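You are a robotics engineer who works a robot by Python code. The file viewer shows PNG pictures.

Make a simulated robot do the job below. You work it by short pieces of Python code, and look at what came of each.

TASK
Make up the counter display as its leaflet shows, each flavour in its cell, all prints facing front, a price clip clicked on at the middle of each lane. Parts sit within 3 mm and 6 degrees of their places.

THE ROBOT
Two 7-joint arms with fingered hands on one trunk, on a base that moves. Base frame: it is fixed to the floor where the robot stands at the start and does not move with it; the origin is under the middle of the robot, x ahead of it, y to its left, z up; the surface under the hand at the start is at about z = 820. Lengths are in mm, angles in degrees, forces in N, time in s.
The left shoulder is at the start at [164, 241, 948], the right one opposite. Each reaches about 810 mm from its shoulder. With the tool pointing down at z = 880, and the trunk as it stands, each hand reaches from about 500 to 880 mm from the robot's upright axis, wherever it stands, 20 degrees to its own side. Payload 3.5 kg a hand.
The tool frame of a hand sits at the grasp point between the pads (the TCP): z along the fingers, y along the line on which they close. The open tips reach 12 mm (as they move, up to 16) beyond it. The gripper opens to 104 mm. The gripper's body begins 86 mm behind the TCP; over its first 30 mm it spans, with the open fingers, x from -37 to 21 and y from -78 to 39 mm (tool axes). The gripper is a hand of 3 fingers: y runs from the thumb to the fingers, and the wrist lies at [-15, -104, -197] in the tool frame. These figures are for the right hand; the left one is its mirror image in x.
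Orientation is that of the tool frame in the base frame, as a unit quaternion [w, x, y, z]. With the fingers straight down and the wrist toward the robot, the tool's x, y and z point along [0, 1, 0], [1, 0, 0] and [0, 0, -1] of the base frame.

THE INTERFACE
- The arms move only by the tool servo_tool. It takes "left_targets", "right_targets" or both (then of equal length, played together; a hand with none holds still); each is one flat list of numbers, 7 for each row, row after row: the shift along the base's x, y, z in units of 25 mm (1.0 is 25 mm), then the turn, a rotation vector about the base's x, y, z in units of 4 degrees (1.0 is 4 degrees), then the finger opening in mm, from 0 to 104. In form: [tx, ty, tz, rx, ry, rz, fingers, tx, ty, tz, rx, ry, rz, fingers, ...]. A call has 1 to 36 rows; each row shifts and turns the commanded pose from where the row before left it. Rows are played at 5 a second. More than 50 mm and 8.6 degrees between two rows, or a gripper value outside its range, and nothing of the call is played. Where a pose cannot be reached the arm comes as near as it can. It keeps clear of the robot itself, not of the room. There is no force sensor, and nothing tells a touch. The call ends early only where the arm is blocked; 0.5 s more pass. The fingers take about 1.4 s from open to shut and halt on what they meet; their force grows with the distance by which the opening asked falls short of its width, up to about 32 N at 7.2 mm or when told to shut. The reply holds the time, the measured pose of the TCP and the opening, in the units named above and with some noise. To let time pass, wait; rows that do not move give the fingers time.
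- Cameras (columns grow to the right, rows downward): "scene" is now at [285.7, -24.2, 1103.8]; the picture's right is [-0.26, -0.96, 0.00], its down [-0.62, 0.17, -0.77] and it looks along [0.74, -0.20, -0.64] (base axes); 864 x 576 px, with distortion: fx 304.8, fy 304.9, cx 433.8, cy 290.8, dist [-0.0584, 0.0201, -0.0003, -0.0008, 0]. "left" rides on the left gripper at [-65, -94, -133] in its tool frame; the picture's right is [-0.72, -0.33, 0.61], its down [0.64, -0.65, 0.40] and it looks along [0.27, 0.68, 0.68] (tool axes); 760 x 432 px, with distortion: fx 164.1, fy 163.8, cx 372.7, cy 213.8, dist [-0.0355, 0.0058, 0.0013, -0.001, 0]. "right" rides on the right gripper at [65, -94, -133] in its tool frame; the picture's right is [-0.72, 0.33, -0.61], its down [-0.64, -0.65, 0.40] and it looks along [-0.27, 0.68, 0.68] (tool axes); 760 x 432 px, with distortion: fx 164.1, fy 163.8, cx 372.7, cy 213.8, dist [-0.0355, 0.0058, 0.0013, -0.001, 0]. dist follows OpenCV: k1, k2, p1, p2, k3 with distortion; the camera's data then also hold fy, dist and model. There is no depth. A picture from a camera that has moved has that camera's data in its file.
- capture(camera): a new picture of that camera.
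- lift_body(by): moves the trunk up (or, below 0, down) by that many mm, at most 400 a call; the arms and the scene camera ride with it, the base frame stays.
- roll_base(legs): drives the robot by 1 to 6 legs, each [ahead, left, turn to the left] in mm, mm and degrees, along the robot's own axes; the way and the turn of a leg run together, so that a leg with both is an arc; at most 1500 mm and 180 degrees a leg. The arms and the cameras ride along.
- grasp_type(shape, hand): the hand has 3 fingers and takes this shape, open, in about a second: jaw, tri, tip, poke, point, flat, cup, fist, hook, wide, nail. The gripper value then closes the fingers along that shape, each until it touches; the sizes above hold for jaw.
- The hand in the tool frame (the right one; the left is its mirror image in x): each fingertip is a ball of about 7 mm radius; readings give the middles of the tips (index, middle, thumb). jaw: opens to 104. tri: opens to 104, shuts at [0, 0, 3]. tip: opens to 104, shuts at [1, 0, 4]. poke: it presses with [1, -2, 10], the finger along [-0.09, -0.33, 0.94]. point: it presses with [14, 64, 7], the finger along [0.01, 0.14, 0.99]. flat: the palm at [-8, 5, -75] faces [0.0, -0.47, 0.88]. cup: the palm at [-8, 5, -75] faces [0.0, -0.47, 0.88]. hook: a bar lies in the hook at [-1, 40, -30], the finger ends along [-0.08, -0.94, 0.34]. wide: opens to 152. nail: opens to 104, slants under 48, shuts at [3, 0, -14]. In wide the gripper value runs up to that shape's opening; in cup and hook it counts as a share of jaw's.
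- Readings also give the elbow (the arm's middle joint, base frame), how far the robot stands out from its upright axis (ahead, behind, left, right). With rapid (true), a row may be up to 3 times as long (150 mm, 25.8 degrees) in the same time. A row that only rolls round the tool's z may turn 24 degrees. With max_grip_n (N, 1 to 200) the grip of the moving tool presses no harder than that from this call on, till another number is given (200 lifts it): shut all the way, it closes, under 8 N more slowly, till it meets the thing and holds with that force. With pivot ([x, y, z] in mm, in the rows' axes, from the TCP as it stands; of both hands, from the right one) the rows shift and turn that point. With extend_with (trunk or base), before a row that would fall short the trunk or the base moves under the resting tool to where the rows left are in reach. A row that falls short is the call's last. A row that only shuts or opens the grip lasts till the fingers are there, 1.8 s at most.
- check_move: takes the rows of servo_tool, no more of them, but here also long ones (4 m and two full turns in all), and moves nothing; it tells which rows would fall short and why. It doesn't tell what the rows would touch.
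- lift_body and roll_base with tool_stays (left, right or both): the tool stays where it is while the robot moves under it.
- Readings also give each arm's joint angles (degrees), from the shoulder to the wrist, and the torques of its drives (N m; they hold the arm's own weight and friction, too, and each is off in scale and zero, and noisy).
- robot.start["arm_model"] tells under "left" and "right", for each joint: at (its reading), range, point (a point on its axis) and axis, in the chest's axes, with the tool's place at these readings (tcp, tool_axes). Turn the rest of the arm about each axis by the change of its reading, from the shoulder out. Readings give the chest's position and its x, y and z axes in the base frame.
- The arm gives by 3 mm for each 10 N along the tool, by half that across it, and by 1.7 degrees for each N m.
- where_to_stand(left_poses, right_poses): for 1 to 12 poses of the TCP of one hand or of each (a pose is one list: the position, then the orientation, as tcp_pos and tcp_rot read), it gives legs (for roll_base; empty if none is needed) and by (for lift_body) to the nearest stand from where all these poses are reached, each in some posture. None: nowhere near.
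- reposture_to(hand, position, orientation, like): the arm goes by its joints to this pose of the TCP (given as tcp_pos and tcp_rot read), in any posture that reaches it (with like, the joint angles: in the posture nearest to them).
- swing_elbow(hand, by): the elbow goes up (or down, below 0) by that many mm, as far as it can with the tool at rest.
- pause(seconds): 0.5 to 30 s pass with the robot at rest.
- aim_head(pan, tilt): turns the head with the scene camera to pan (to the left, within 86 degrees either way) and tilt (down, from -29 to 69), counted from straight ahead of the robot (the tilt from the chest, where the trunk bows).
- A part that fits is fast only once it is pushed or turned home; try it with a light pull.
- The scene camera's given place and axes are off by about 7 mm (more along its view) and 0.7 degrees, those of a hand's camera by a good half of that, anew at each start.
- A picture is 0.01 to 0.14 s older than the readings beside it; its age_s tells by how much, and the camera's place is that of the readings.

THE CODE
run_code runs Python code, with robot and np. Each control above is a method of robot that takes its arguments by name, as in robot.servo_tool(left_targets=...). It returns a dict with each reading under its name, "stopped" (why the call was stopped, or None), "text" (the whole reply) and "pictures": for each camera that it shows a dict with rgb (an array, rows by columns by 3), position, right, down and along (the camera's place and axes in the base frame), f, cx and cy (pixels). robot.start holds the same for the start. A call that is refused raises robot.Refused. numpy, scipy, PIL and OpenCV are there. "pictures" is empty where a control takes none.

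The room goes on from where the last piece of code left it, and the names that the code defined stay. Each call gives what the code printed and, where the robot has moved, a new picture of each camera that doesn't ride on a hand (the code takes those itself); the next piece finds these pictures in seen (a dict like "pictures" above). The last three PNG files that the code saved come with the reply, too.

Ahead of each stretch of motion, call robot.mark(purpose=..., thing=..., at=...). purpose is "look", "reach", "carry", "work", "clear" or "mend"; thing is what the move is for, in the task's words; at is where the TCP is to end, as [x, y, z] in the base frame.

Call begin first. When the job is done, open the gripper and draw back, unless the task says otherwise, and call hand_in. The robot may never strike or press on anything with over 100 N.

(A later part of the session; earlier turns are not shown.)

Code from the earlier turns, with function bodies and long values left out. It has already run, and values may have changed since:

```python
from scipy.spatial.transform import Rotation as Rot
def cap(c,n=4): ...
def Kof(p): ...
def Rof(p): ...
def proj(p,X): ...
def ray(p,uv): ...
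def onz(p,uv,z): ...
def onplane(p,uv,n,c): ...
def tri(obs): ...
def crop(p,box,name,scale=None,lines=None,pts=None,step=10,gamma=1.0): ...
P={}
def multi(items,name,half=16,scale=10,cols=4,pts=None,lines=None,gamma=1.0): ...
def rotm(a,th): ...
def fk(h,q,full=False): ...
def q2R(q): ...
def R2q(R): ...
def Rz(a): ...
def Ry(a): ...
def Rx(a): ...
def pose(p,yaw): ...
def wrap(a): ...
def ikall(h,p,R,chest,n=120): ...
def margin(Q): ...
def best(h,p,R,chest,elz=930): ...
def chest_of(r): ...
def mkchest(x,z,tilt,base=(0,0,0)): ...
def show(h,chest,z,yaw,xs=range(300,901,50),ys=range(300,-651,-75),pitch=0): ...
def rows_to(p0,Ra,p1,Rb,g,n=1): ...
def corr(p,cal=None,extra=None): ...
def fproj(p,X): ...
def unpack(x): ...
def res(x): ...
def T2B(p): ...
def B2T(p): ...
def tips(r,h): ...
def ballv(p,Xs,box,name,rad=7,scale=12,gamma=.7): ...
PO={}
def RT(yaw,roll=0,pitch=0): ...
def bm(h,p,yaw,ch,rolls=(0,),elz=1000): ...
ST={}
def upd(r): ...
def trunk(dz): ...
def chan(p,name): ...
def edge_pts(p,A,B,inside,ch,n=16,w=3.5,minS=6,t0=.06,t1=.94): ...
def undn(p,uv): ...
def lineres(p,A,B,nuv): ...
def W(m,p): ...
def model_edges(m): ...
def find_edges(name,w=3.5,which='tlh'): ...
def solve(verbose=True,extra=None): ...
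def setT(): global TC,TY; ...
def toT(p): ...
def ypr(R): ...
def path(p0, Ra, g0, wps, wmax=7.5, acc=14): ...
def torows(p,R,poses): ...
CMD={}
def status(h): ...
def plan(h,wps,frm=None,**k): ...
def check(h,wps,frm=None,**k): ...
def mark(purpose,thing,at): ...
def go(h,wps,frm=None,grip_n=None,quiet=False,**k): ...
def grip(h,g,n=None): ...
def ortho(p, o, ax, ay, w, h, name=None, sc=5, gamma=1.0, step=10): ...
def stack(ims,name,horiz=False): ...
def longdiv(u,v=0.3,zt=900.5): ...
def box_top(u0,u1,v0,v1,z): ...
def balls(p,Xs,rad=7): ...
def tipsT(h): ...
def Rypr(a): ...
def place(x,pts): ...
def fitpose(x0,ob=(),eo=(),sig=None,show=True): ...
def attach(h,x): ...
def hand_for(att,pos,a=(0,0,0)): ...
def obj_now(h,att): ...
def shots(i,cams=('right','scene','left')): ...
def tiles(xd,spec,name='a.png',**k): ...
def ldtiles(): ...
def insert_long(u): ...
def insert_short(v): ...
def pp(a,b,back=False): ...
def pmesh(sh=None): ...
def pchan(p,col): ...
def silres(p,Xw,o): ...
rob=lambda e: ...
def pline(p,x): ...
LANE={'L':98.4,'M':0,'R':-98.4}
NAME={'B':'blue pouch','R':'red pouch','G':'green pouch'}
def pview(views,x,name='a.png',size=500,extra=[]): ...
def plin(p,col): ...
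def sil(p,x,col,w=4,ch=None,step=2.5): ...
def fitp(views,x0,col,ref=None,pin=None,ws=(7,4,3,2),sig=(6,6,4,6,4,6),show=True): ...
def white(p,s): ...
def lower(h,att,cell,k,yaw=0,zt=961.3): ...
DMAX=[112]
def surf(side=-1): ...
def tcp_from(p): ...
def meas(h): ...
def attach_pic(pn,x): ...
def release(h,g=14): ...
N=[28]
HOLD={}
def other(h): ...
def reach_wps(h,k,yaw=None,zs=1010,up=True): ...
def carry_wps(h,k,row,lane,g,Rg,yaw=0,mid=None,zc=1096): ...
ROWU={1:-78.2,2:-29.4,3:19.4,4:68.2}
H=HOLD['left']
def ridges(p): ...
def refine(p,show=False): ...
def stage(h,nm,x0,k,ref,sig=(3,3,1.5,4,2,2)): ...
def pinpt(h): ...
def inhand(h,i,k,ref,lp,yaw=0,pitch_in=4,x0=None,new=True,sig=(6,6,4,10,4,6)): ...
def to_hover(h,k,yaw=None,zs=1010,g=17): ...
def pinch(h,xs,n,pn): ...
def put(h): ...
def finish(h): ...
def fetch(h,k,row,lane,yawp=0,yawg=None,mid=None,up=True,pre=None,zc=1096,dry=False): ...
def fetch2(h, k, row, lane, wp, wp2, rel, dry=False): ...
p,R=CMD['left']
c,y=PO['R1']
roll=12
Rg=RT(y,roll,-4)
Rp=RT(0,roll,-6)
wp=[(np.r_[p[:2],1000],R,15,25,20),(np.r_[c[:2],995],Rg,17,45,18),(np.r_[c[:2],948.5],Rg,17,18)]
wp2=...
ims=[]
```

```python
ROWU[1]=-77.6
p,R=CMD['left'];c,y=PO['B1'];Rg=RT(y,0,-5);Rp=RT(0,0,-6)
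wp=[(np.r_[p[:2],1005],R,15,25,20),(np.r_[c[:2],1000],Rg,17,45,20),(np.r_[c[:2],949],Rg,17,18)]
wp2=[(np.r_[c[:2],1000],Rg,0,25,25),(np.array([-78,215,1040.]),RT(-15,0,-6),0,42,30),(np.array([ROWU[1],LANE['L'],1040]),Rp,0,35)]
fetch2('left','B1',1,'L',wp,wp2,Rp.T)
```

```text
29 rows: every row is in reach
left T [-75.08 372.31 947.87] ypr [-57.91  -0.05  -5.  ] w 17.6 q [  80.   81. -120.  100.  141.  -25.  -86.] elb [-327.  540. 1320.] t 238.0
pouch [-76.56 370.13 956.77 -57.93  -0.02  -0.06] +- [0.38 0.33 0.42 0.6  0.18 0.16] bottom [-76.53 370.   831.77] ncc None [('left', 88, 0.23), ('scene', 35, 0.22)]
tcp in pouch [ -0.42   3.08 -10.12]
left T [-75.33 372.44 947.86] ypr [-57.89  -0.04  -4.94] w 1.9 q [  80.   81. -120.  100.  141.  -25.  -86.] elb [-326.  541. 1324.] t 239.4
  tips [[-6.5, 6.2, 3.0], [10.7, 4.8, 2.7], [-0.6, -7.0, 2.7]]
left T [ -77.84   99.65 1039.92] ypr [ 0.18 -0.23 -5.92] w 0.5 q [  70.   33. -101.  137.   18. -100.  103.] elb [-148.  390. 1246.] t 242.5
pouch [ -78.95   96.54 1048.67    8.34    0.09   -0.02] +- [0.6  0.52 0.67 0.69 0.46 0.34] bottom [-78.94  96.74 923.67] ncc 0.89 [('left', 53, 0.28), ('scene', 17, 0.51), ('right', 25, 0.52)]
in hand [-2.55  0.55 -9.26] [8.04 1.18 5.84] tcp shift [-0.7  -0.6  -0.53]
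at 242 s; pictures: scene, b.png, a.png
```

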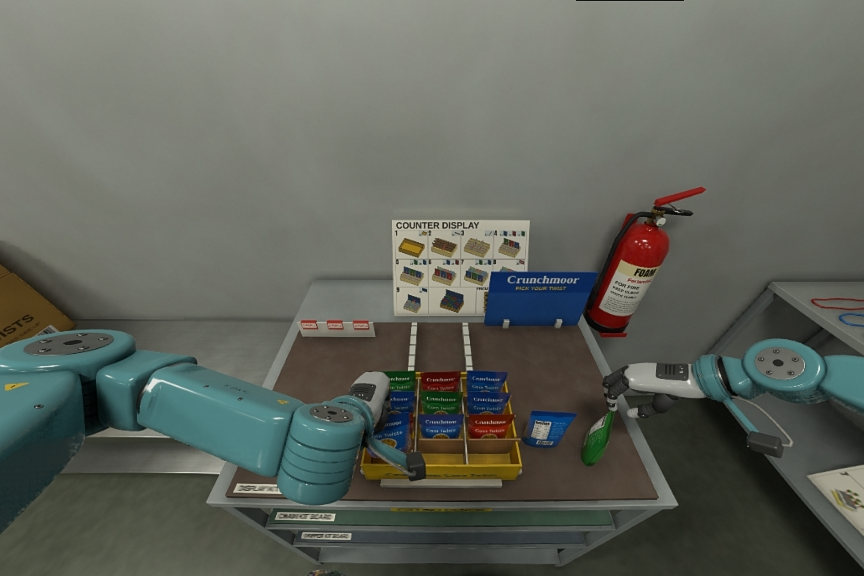

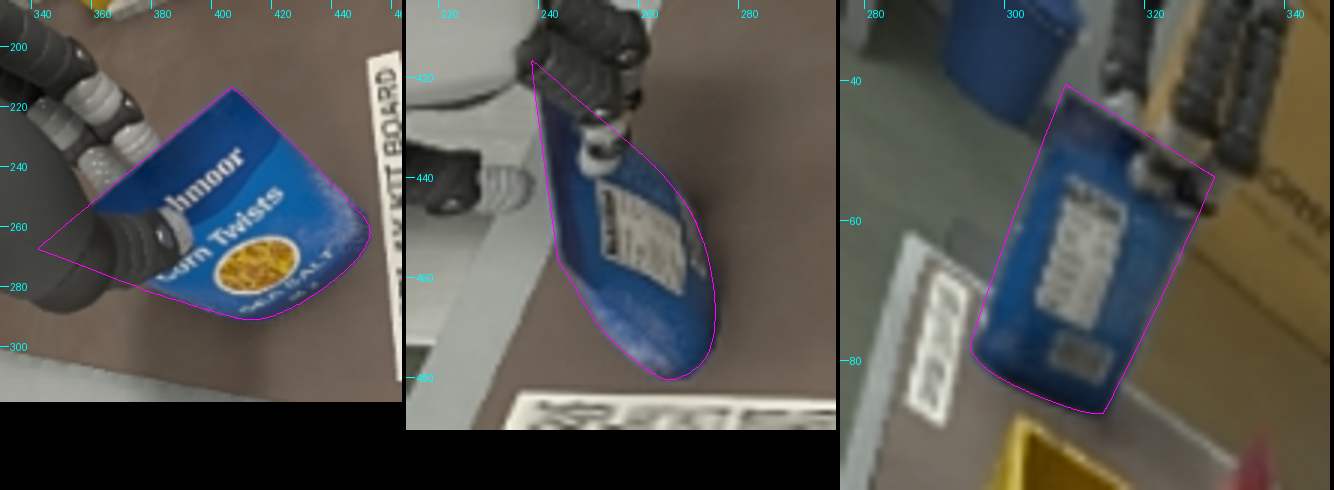

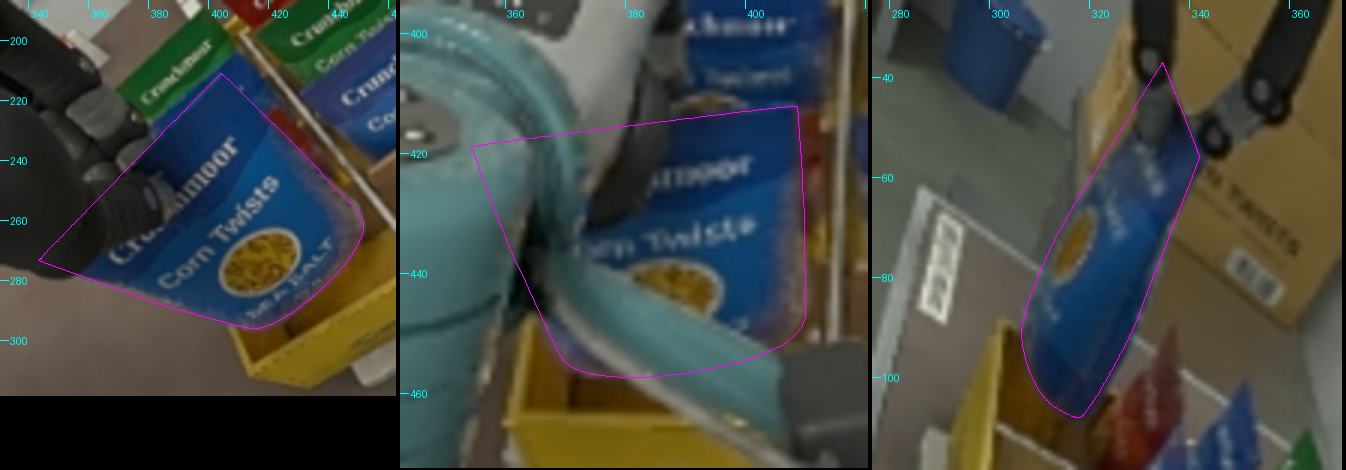

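```python
put('left')
H=HOLD['left'];assert np.linalg.norm(H['x'][:2]-H['cell'])<2.5 and abs(H['x'][3])<4
p,R=CMD['left']
wp=[(np.r_[p[:2],1005],R,15,25,22),(np.array([90,260,1010.]),RT(0,0,-12),25,45)]
assert check('left',wp,frm=CMD['left'])
mark('reach','price clip',wp[-1][0]);go('left',wp,frm=CMD['left'])
c,y=PO['G3'];Rg=RT(y,0,-5)
fetch('right','G3',1,'M',pre=[(np.r_[c[:2],949.5],Rg,17,18)])
```

```text
by reading [-77.56  99.16 968.33   0.12  -0.18  -0.03]
pouch [-78.12  98.35 967.87  -0.01  -0.34   0.34] +- [0.54 0.36 0.63 0.81 0.5  0.48] bottom [-78.86  97.62 842.87] ncc 0.96 [('left', 48, 0.45), ('scene', 19, 0.66)]
in hand [-2.62  0.69 -9.41] [7.95 1.14 6.2 ] tcp shift [-0.68 -0.74 -0.63]
last step [ 0.8  0.4 -9.9]
down [-75.91  97.97 961.03   0.08  -0.32  -0.37]
left T [-76.58 101.55 949.7 ] ypr [-8.   -0.59 -6.15] w 12.7 q [  63.   36. -110.  126.    4.  -81.  101.] elb [-173.  401. 1215.] t 246.4
  tips [[-5.2, 12.5, 4.2], [10.6, 13.4, 3.8], [-0.1, -14.1, 3.7]]
pouch [-75.71  96.17 961.12  -2.46   0.02  -0.02] +- [0.48 0.3  0.45 0.91 0.2  0.19] bottom [-75.65  96.22 836.12] ncc 0.95 [('left', 41, 0.23)]
ERROR [ 1.89 -2.23] -2.5
Traceback (most recent call last):
  File "code88", line 2, in <module>
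    H=HOLD['left'];assert np.linalg.norm(H['x'][:2]-H['cell'])<2.5 and abs(H['x'][3])<4
                          ^^^^^^^^^^^^^^^^^^^^^^^^^^^^^^^^^^^^^^^^^^^^^^^^^^^^^^^^^^^^^
AssertionError
at 246 s; pictures: scene, a.png, c.png
```

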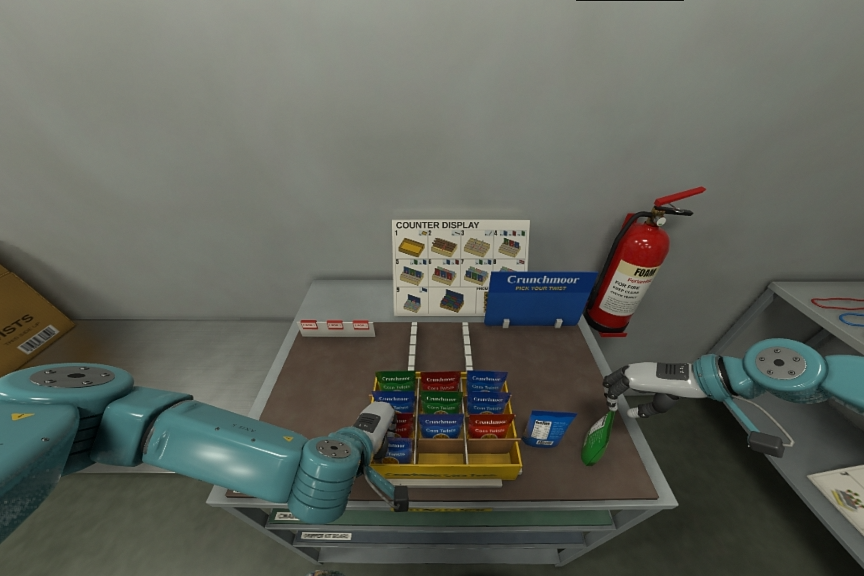

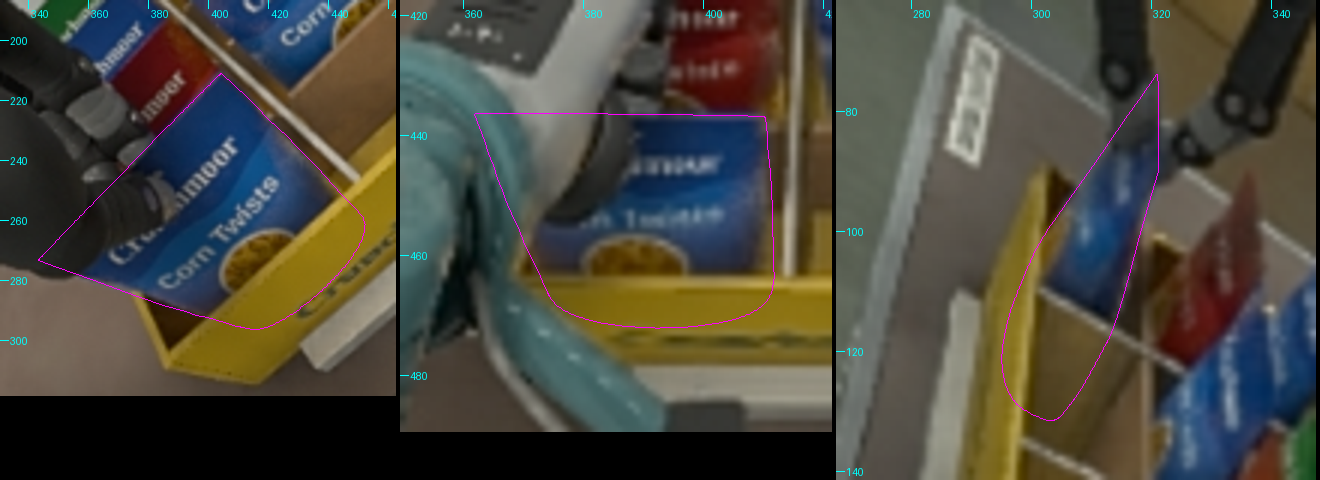

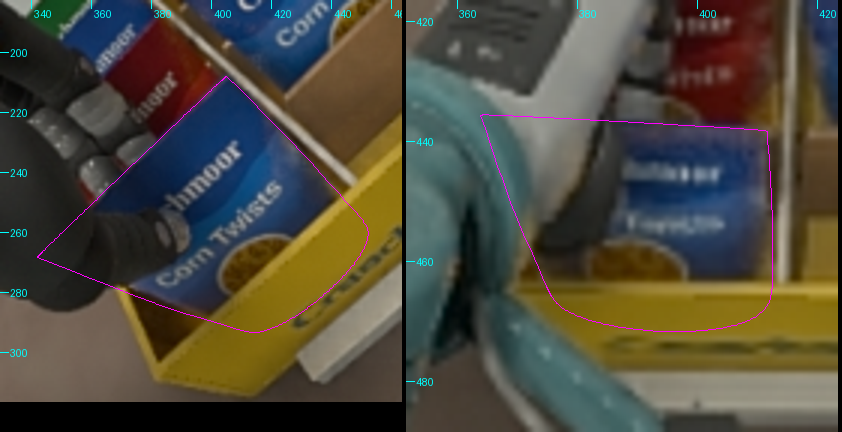

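```python
ROWU[1]=-78.2
def repinch(h):
    H=HOLD[h];k=H['k'];xs=H['x'];pn=h+str(N[0]);H['cell'][0]=min(ROWU.values(),key=lambda u:abs(u-H['cell'][0]))
    mark('mend',NAME[k[0]],CMD[h][0]+np.r_[H['cell']-xs[:2],0])
    lp=pinch(h,xs,12,pn);H['lp']=lp
    p,R=CMD[h];go(h,[(p+[0,0,7],R,0,5)],frm=(p,R),quiet=True)
    DMAX[0]=62;N[0]+=1
    try: x,att=inhand(h,N[0],k,H['ref'],lp,x0=np.r_[xs[:2],968,0,0,0])
    finally: DMAX[0]=112
    H['att']=att;return x
x=repinch('left')
```

```text
left T [-76.59 101.56 949.59] ypr [-8.   -0.56 -6.1 ] w 1.4 q [  63.   36. -110.  126.    4.  -81.  101.] elb [-173.  401. 1215.] t 247.8
  tips [[-5.3, 4.6, 3.7], [11.1, 5.7, 3.6], [0.5, -8.1, 1.8]]
pouch [-77.96  96.49 968.18 -10.18  -0.54   0.16] +- [0.66 0.44 0.72 0.7  0.66 0.63] bottom [-78.5   95.39 843.18] ncc 0.95 [('left', 45, 0.28), ('scene', 17, 0.49)]
in hand [ -4.99   0.49 -11.84] [-2.21 -0.15  6.25] tcp shift [-0.04 -0.96  0.3 ]
at 249 s; pictures: scene, a.png
```

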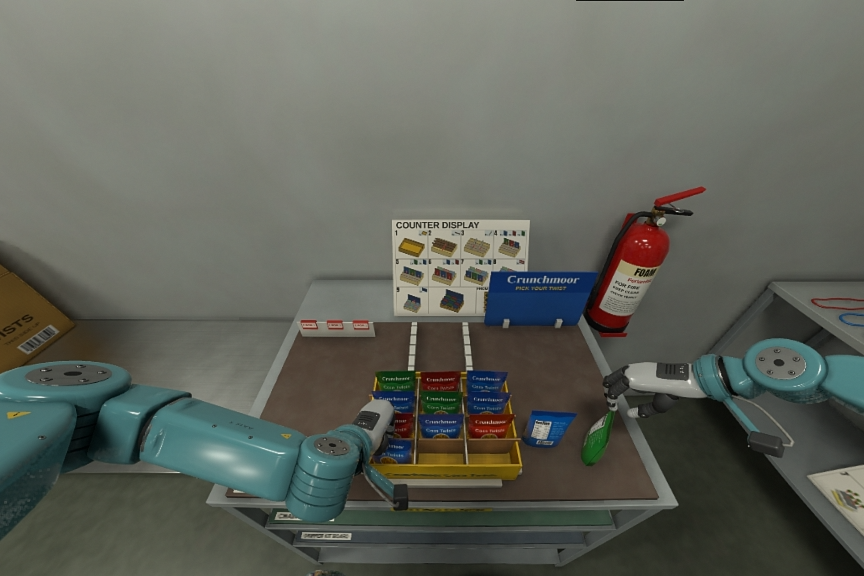

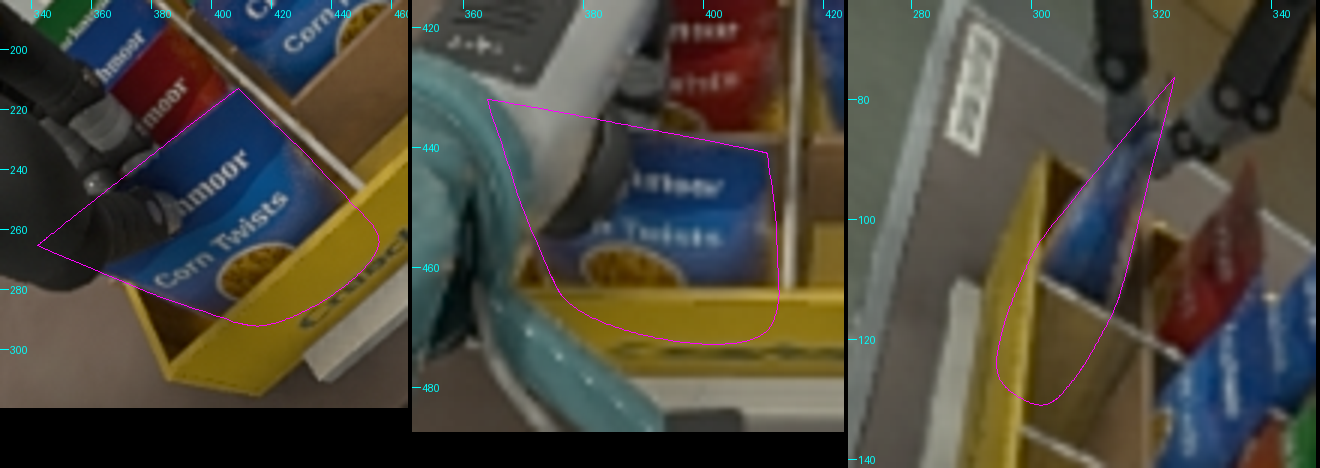

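```python
H=HOLD['left'];p1,R1=hand_for(H['att'],(*H['cell'],968));pm,Rm=meas('left');p,R=CMD['left']
go('left',[(p1+(p-pm),R1@Rm.T@R,0,5)],frm=(p,R));finish('left')
```

```text
left T [-77.11 103.44 955.62] ypr [ 2.12  0.   -5.98] w 0.9 q [  60.   32. -106.  126.    6.  -93.  106.] elb [-170.  387. 1203.] t 249.3
by reading [-77.66  98.42 967.45  -0.09   0.08   0.28]
pouch [-77.46  97.82 967.13  -0.06   0.02   0.28] +- [0.54 0.38 0.66 0.66 0.47 0.47] bottom [-78.07  97.87 842.13] ncc 0.95 [('left', 45, 0.25), ('scene', 11, 0.51)]
in hand [ -5.05   0.53 -11.8 ] [-2.18 -0.06  6.34] tcp shift [ 0.18 -0.57 -0.3 ]
last step [-0.07  0.28 -9.09]
down [-77.74  96.66 960.39  -0.02   0.06   0.02]
left T [-78.27 102.36 945.78] ypr [ 2.04 -0.01 -6.04] w 11.7 q [  60.   32. -108.  125.    5.  -92.  107.] elb [-171.  383. 1198.] t 251.6
  tips [[-5.4, 12.4, 3.3], [12.0, 11.5, 3.8], [-0.8, -13.6, 3.1]]
pouch [-78.93  96.86 961.08   1.88  -0.01  -0.02] +- [0.46 0.32 0.46 0.91 0.2  0.19] bottom [-78.9   96.84 836.08] ncc 0.92 [('left', 46, 0.31)]
ERROR [-0.73 -1.54] 1.9
at 252 s; pictures: scene, a.png, c.png
```

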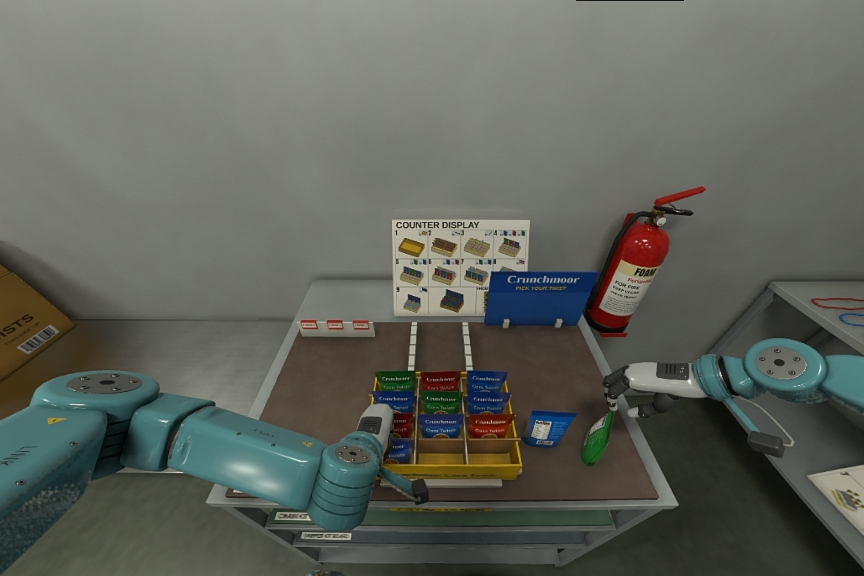

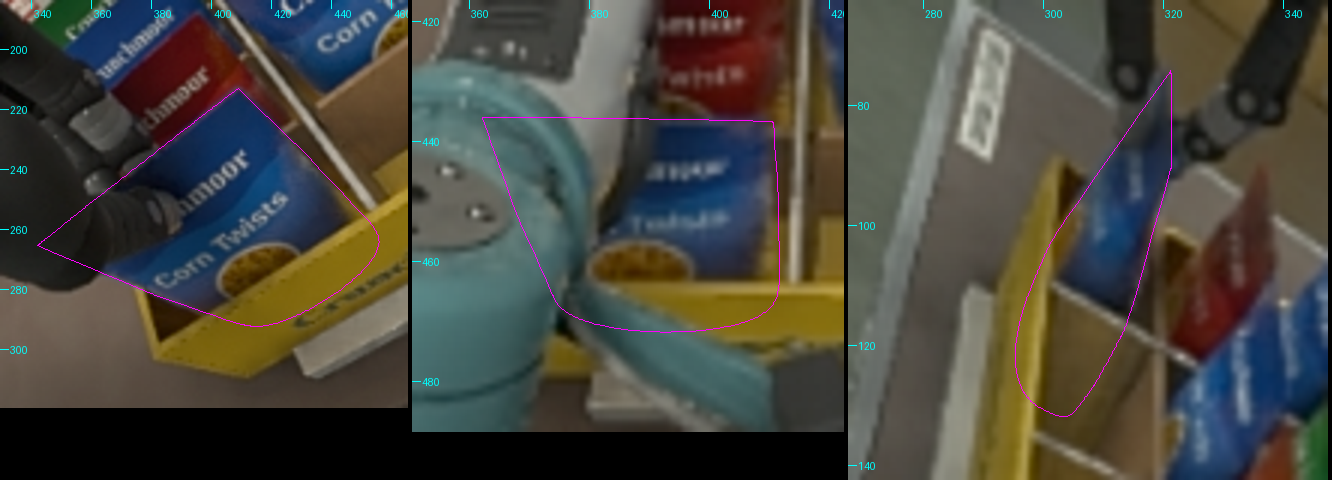

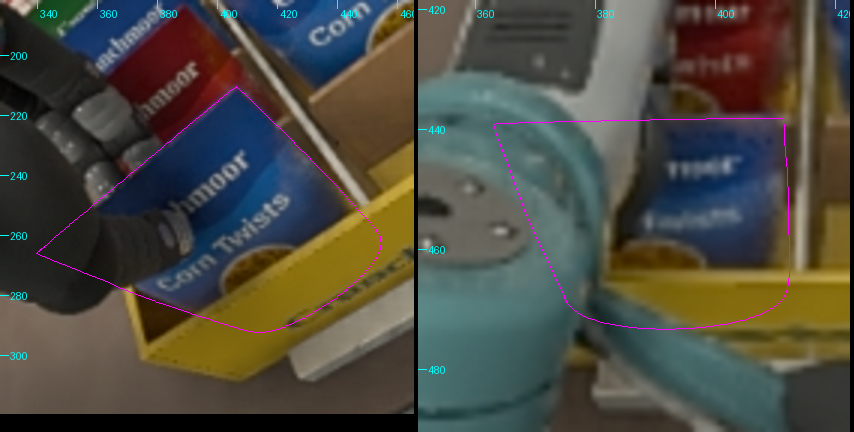

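```python
import inspect
p,R=CMD['left']; wp=[(np.r_[p[:2],1005],R,15,25,22),(np.array([90,260,1010.]),RT(0,0,-12),25,45)]
assert check('left',wp,frm=CMD['left'])
mark('reach','price clip',wp[-1][0]); go('left',wp,frm=CMD['left'])
c,y=PO['G3'];Rg=RT(y,0,-5); fetch('right','G3',1,'M',pre=[(np.r_[c[:2],949.5],Rg,17,18)])
```

```text
10 rows: every row is in reach
left T [  88.11  260.17 1009.53] ypr [  0.04   0.01 -12.05] w 25.8 q [  75.   56. -102.  110.   17.  -53.   87.] elb [-212.  481. 1290.] t 254.8
22 rows: every row is in reach
right T [ -46.21 -326.49  949.13] ypr [57.27 -0.21 -4.97] w 17.6 q [  82.   75. -121.  100.  135.  -21.  -76.] elb [-295. -520. 1317.] t 256.1
pouch [ -43.75 -327.71  957.3    58.14    0.02    0.02] +- [0.55 0.46 0.59 0.98 0.19 0.19] bottom [ -43.82 -327.71  832.3 ] ncc None [('right', 42, 0.48), ('scene', 24, 0.24)]
tcp in pouch [-0.18  3.6  -8.05]
right T [ -46.34 -326.82  948.89] ypr [57.2  -0.17 -4.88] w 0.3 q [  82.   75. -121.  100.  134.  -21.  -76.] elb [-295. -520. 1317.] t 257.5
  tips [[5.7, 3.9, 4.2], [-10.5, 4.4, 4.2], [0.3, -7.8, 2.1]]
right T [ -79.84    1.49 1092.49] ypr [-0.24  0.04 -5.7 ] w 0.0 q [  83.   13. -100.  130.   38. -106.  114.] elb [ -95. -269. 1304.] t 260.9
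pouch [ -81.2    -2.54 1100.48   -1.42    1.39    0.5 ] +- [0.65 0.48 0.73 0.64 0.38 0.37] bottom [-82.22   0.51 975.52] ncc 0.93 [('right', 50, 0.23), ('scene', 6, 0.51)]
in hand [-4.05  0.23 -7.59] [-1.34  1.36  6.3 ] tcp shift [-0.81  0.    0.41]
at 261 s; pictures: scene, b.png, a.png
```

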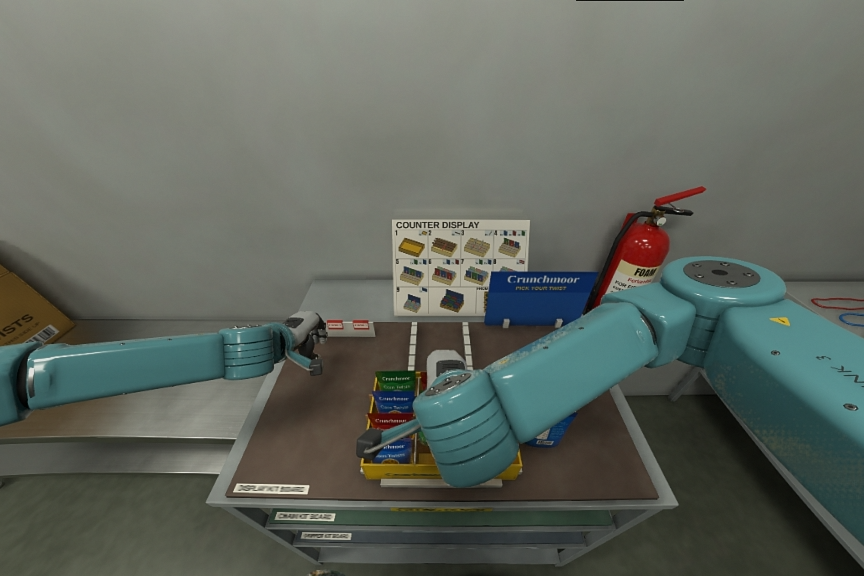

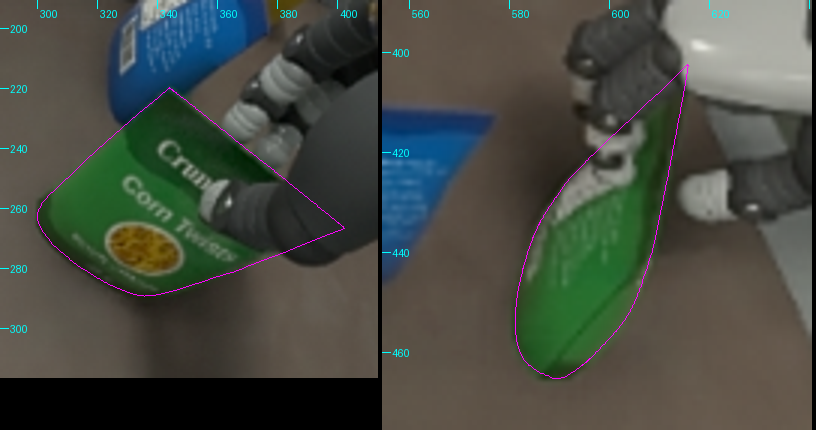

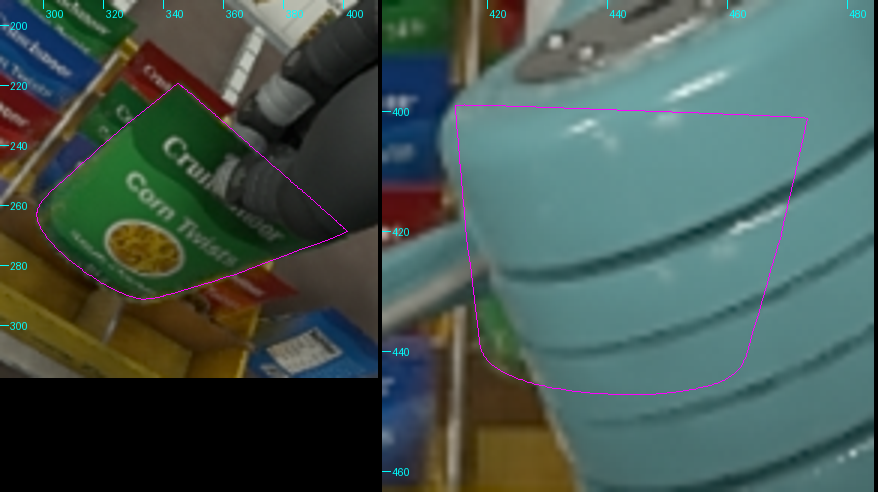

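```python
put('right')
```

```text
by reading [-80.21   1.25 968.37  -0.27   0.06   0.14]
pouch [-80.55  -0.01 968.28  -0.48   0.06   0.37] +- [0.56 0.37 0.66 0.74 0.49 0.51] bottom [-81.35   0.13 843.28] ncc 0.98 [('right', 37, 0.5), ('scene', 10, 0.25)]
in hand [-4.11  0.25 -7.79] [-1.5   1.49  6.64] tcp shift [-0.33 -1.23 -0.3 ]
last step [  2.87  -0.54 -10.12]
down [-76.51  -0.92 961.07  -0.33   0.08   0.07]
right T [-76.57   3.62 951.06] ypr [ 0.84 -1.47 -6.21] w 11.9 q [  71.   10. -116.  113.   19.  -94.  117.] elb [-121. -257. 1232.] t 265.0
  tips [[5.9, 12.9, 3.7], [-10.3, 13.1, 4.0], [-0.2, -14.0, 3.2]]
pouch [-78.73  -0.86 961.07  -0.22   0.01   0.01] +- [0.44 0.31 0.48 0.85 0.19 0.2 ] bottom [-78.74  -0.84 836.07] ncc 0.94 [('right', 29, 0.49)]
ERROR [-0.53 -0.86] -0.2
at 265 s; pictures: scene, a.png, c.png
```

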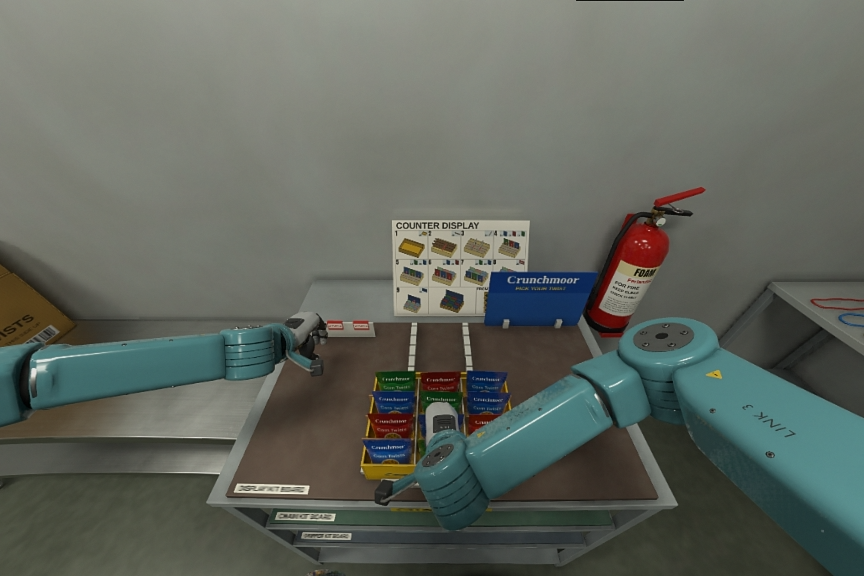

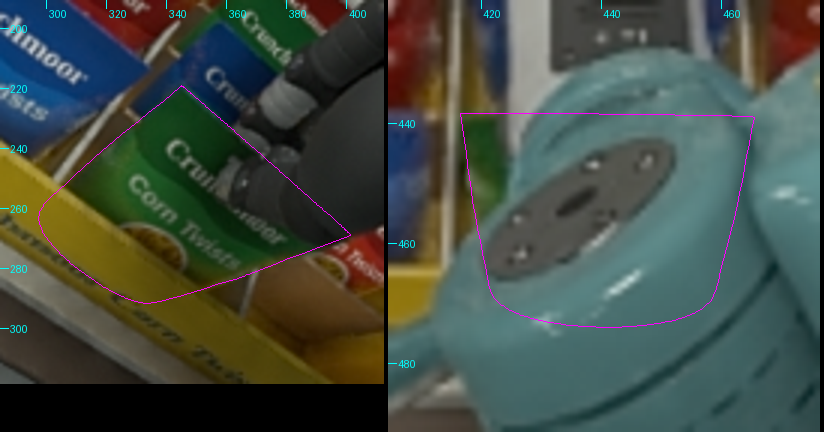

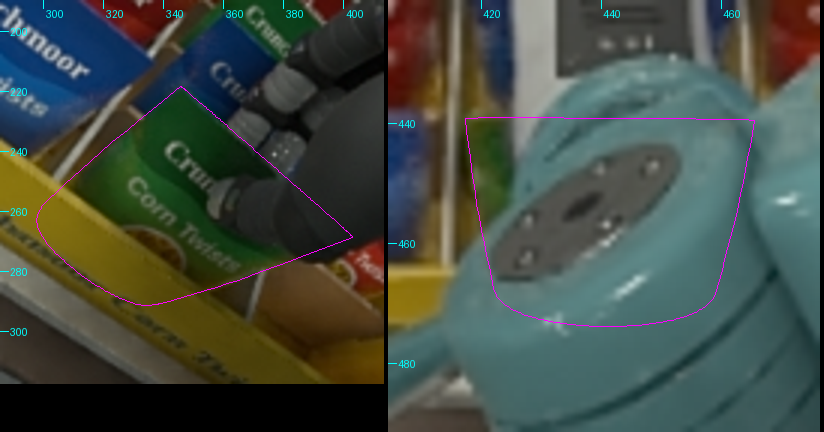

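```python
p,R=CMD['right'];c,y=PO['B6']
for pit in (-5,0,5):
  Rg=RT(y,0,pit)
  wp=[(np.r_[p[:2],1005],R,15,25,22),(np.array([-50,-130,1012.]),RT(88,0,pit),17,45,30),(np.r_[c[:2],1005],Rg,17,45,15),(np.r_[c[:2],949.5],Rg,17,18)]
  Rp=RT(0,0,-6)
  wp2=[(np.r_[c[:2],1096],Rg,0,30,30),(np.array([-60,-170,1096.]),RT(88,0,pit),0,40,30),(np.array([-78.2,-98.4,1092.]),Rp,0,40)]
  print(pit);check('right',wp,frm=CMD['right']);check('right',wp+wp2+[(np.r_[wp2[-1][0][:2],950],Rp,0,30)],frm=CMD['right'])
```

```text
-5
29 rows: every row is in reach
31 rows: right hand would fall short: row 27, 28 (row 27: joint 4 at its end (1 is at the shoulder); short by 10.0 mm and 11.0 degrees; another posture of the arm reaches the last pose; with extend_with the robot looks for a place from which the rows are in reach)
0
29 rows: every row is in reach
31 rows: right hand would fall short: row 27, 28 (row 27: joint 4 at its end (1 is at the shoulder); short by 7.0 mm and 8.0 degrees; another posture of the arm reaches the last pose; with extend_with the robot looks for a place from which the rows are in reach)
5
29 rows: every row is in reach
31 rows: right hand would fall short: row 28 (row 28: joint 4 at its end (1 is at the shoulder); short by 13.0 mm and 15.0 degrees; another posture of the arm reaches the last pose; with extend_with the robot looks for a place from which the rows are in reach)
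at 265 s; pictures: scene
```

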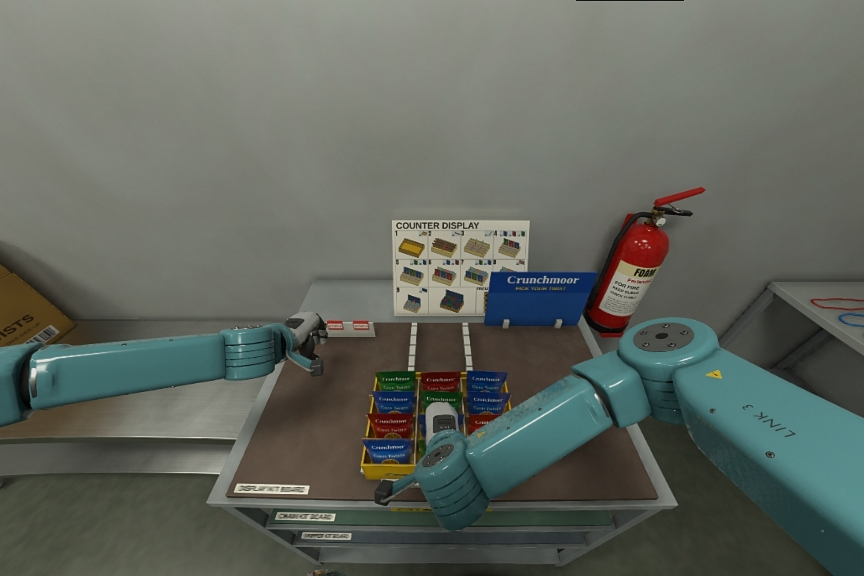

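```python
p,R=CMD['right'];c,y=PO['B6'];pit=-5
Rg=RT(y,0,pit)
wp=[(np.r_[p[:2],1005],R,15,25,22),(np.array([-50,-130,1012.]),RT(88,0,pit),17,45,30),(np.r_[c[:2],1005],Rg,17,45,15),(np.r_[c[:2],949.5],Rg,17,18)]
Rp=RT(0,0,-6)
for zc in (1060,1050,1042):
 for mu in (-40,-60):
  wp2=[(np.r_[c[:2]+[0,-3],975],Rg,0,20,12),(np.array([mu,-235,1015.]),RT(88,0,pit),0,40,30),(np.array([-79,-215,zc]),Rp,0,40,15),(np.array([-79,-98.4,zc]),Rp,0,32)]
  print(zc,mu);check('right',wp+wp2+[(np.r_[wp2[-1][0][:2],950],Rp,0,30)],frm=CMD['right'])
```

```text
1060 -40
31 rows: right hand would fall short: row 27, 28, 29 (row 27: joint 4 at its end (1 is at the shoulder); short by 16.0 mm and 13.0 degrees; another posture of the arm reaches the last pose; with extend_with the robot looks for a place from which the rows are in reach)
1060 -60
31 rows: right hand would fall short: row 27, 28, 29 (row 27: joint 4 at its end (1 is at the shoulder); short by 16.0 mm and 14.0 degrees; another posture of the arm reaches the last pose; with extend_with the robot looks for a place from which the rows are in reach)
1050 -40
31 rows: right hand would fall short: row 27, 28, 29 (row 27: joint 4 at its end (1 is at the shoulder); short by 8.0 mm and 8.0 degrees; another posture of the arm reaches the last pose; with extend_with the robot looks for a place from which the rows are in reach)
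1050 -60
31 rows: right hand would fall short: row 27, 28, 29 (row 27: joint 4 at its end (1 is at the shoulder); short by 8.0 mm and 11.0 degrees; another posture of the arm reaches the last pose; with extend_with the robot looks for a place from which the rows are in reach)
1042 -40
30 rows: right hand would fall short: row 26, 27 (row 26: joint 4 at its end (1 is at the shoulder); short by 4.0 mm and 4.0 degrees; another posture of the arm reaches the last pose; with extend_with the robot looks for a place from which the rows are in reach)
1042 -60
30 rows: right hand would fall short: row 26, 27 (row 26: joint 4 at its end (1 is at the shoulder); short by 4.0 mm and 5.0 degrees; another posture of the arm reaches the last pose; with extend_with the robot looks for a place from which the rows are in reach)
at 265 s; pictures: scene
```

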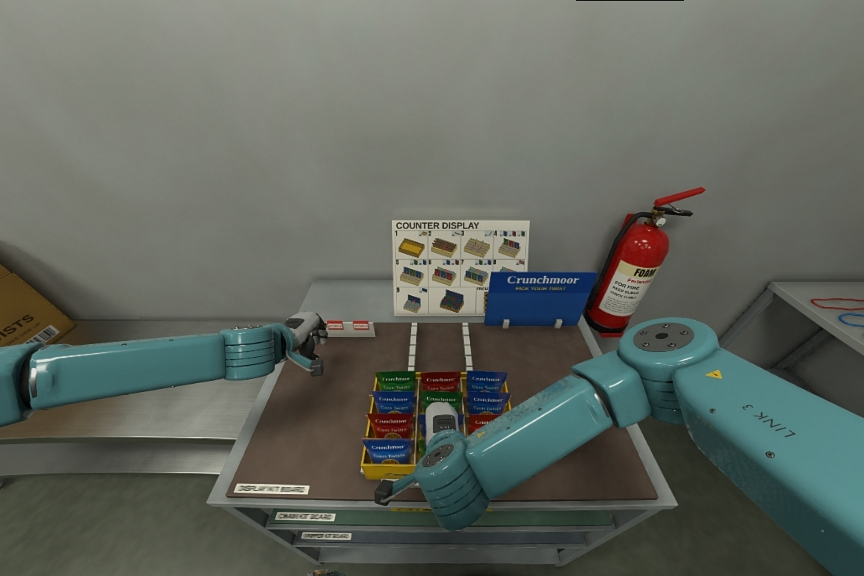

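```python
print([k for k in ST.keys()])
def tryit(wp2): return check('right',wp+wp2+[(np.r_[wp2[-1][0][:2],950],Rp,0,30)],frm=CMD['right'])
A=[(np.r_[c[:2]+[0,-3],975],Rg,0,20,12),(np.array([-40,-235,1015.]),RT(90,0,pit),0,40,30),(np.array([-80,-205,1040]),RT(15,0,-4),0,40,15),(np.array([-79,-98.4,1040]),Rp,0,32)]
tryit(A)
B=[(np.r_[c[:2]+[0,-3],975],Rg,0,20,12),(np.array([-40,-235,1015.]),RT(90,0,pit),0,40,30),(np.array([-72,-205,1038]),RT(0,0,-3),0,40,15),(np.array([-79,-98.4,1040]),Rp,0,32)]
tryit(B)
C=[(np.r_[c[:2],1096],Rg,0,30,30),(np.array([-20,-150,1096.]),RT(88,0,pit),0,40,30),(np.array([-30,-98.4,1096.]),RT(15,0,-6),0,40,20),(np.array([-78.2,-98.4,1088.]),Rp,0,40)]
tryit(C)
```

```text
['stopped', 'text', 'clock', 'left_tcp_pos', 'left_tcp_rot', 'left_gripper_width', 'left_shape', 'left_fingertips', 'left_joint angles', 'left_joint torques', 'left_elbow', 'right_tcp_pos', 'right_tcp_rot', 'right_gripper_width', 'right_shape', 'right_fingertips', 'right_joint angles', 'right_joint torques', 'right_elbow', 'trunk travel left (down, up)', 'robot x, y, heading', 'stands out', 'chest position', 'chest axes', 'head pan, tilt', 'arm_model', "right joints allow a turn about the tool's z of", "left joints allow a turn about the tool's z of"]
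29 rows: every row is in reach
30 rows: every row is in reach
31 rows: every row is in reach
at 265 s; pictures: scene
```

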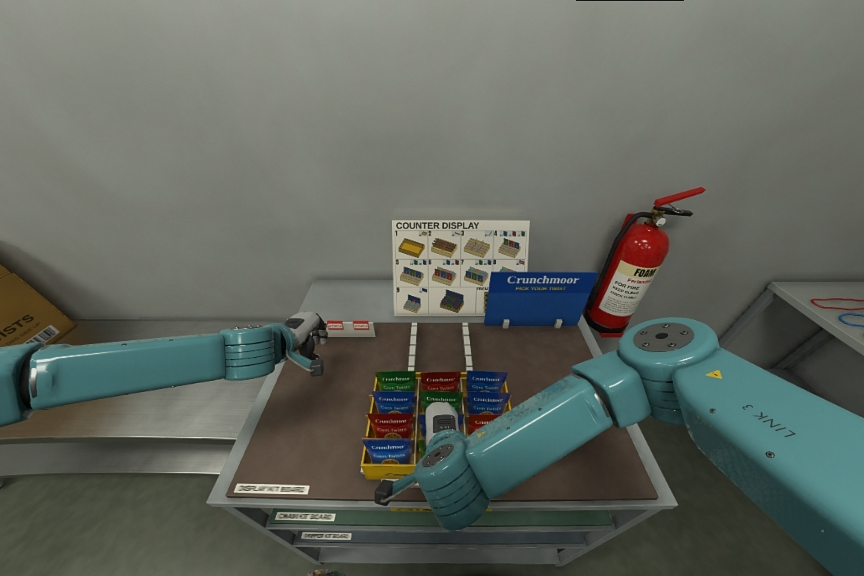

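```python
fetch2('right','B6',1,'R',wp,C,rel=Rp.T)
```

```text
31 rows: every row is in reach
right T [ -24.8  -221.93  948.82] ypr [175.07   0.08  -5.12] w 17.8 q [  75.   25. -105.   57.  114.  -97. -145.] elb [-124. -336. 1265.] t 272.2
pouch [ -22.43 -221.41  956.66  176.48    0.02    0.03] +- [0.44 0.43 0.55 0.88 0.19 0.18] bottom [ -22.37 -221.46  831.66] ncc None [('right', 65, 0.43), ('scene', 39, 0.52)]
tcp in pouch [ 2.87  0.06 -8.72]
right T [ -24.52 -222.23  949.55] ypr [175.06   0.09  -4.99] w 2.0 q [  75.   25. -105.   58.  114.  -97. -145.] elb [-124. -336. 1265.] t 273.6
  tips [[5.6, 5.1, 2.4], [-11.5, 3.9, 3.1], [-0.4, -8.1, 2.2]]
right T [ -78.83  -98.07 1089.18] ypr [-0.2   0.21 -6.08] w 0.0 q [  84.   35. -104.  143.   31. -100.  109.] elb [-131. -381. 1309.] t 279.9
pouch [ -80.4   -99.17 1097.15   -2.17    1.24    0.18] +- [0.62 0.58 0.74 0.64 0.44 0.33] bottom [-80.69 -96.45 972.18] ncc 0.89 [('right', 61, 0.43), ('scene', 21, 0.28)]
in hand [-0.42  0.09 -8.46] [-2.1   0.86  6.18] tcp shift [-0.77 -0.66 -0.46]
at 280 s; pictures: scene, b.png, a.png
```

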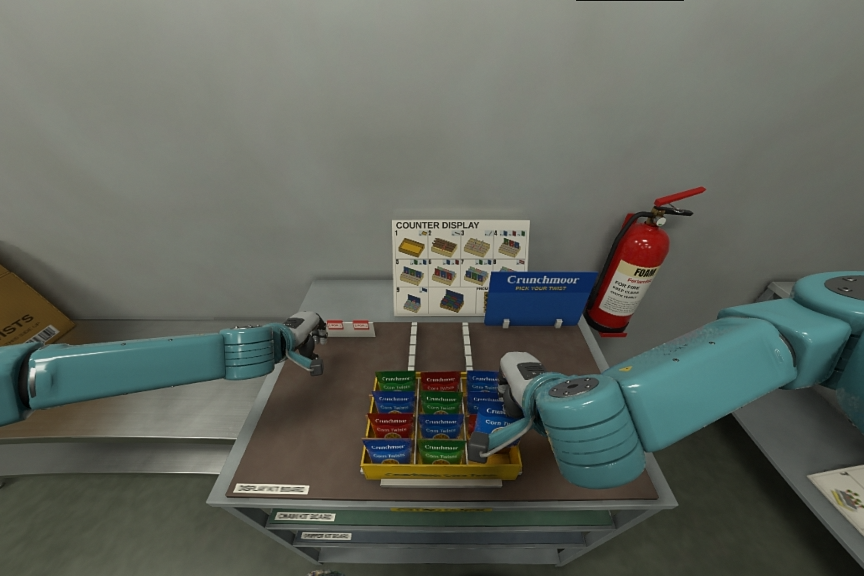

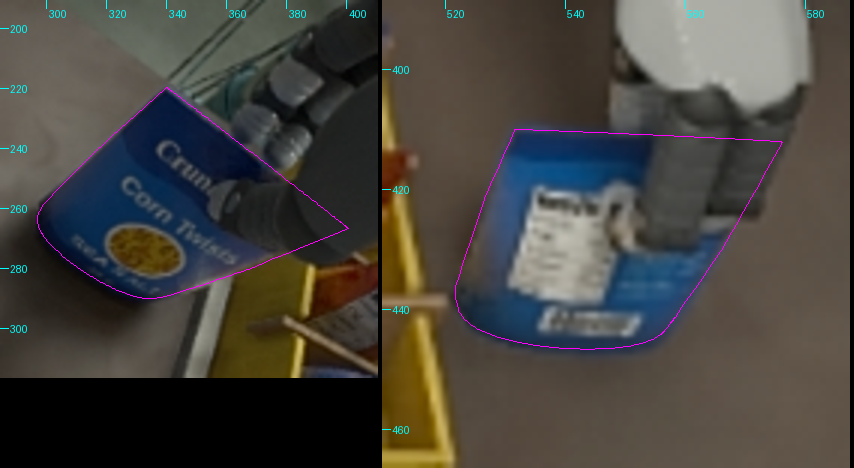

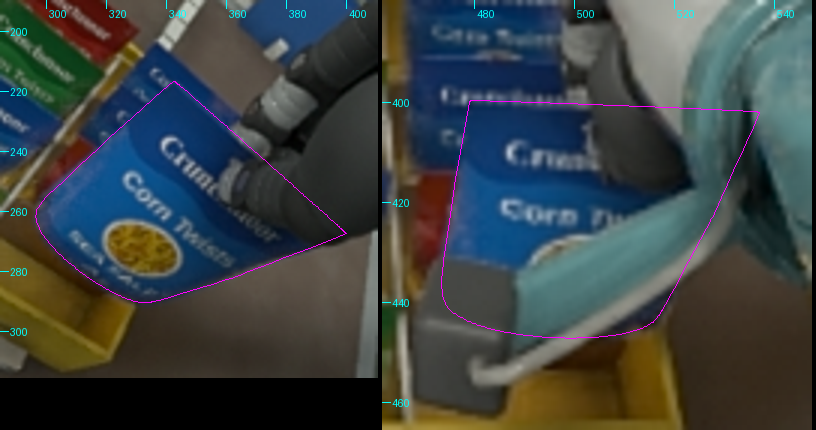

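```python
put('right')
```

```text
by reading [-79.5  -98.9  968.57  -0.12  -0.25   0.05]
pouch [-79.95 -99.07 968.02   0.23  -0.25  -0.06] +- [0.54 0.37 0.64 0.74 0.44 0.48] bottom [-79.81 -99.61 843.02] ncc 0.95 [('right', 44, 0.24), ('scene', 16, 0.01)]
in hand [-0.46  0.39 -8.23] [-1.78  0.92  6.03] tcp shift [-0.78 -0.14 -0.35]
last step [  1.55   1.16 -10.09]
down [-77.95 -97.12 961.25  -0.16  -0.3    0.1 ]
right T [-77.41 -97.92 950.25] ypr [ 1.89 -1.43 -5.92] w 13.6 q [  70.   31. -118.  126.    8.  -88.  112.] elb [-148. -366. 1238.] t 283.6
  tips [[5.4, 13.2, 4.8], [-10.9, 12.8, 4.6], [-0.6, -13.6, 2.2]]
pouch [-77.81 -97.54 961.04  -0.15  -0.02  -0.02] +- [0.47 0.29 0.47 0.92 0.19 0.19] bottom [-77.77 -97.59 836.04] ncc 0.91 [('right', 45, 0.46)]
ERROR [0.39 0.86] -0.2
at 284 s; pictures: scene, a.png, c.png
```

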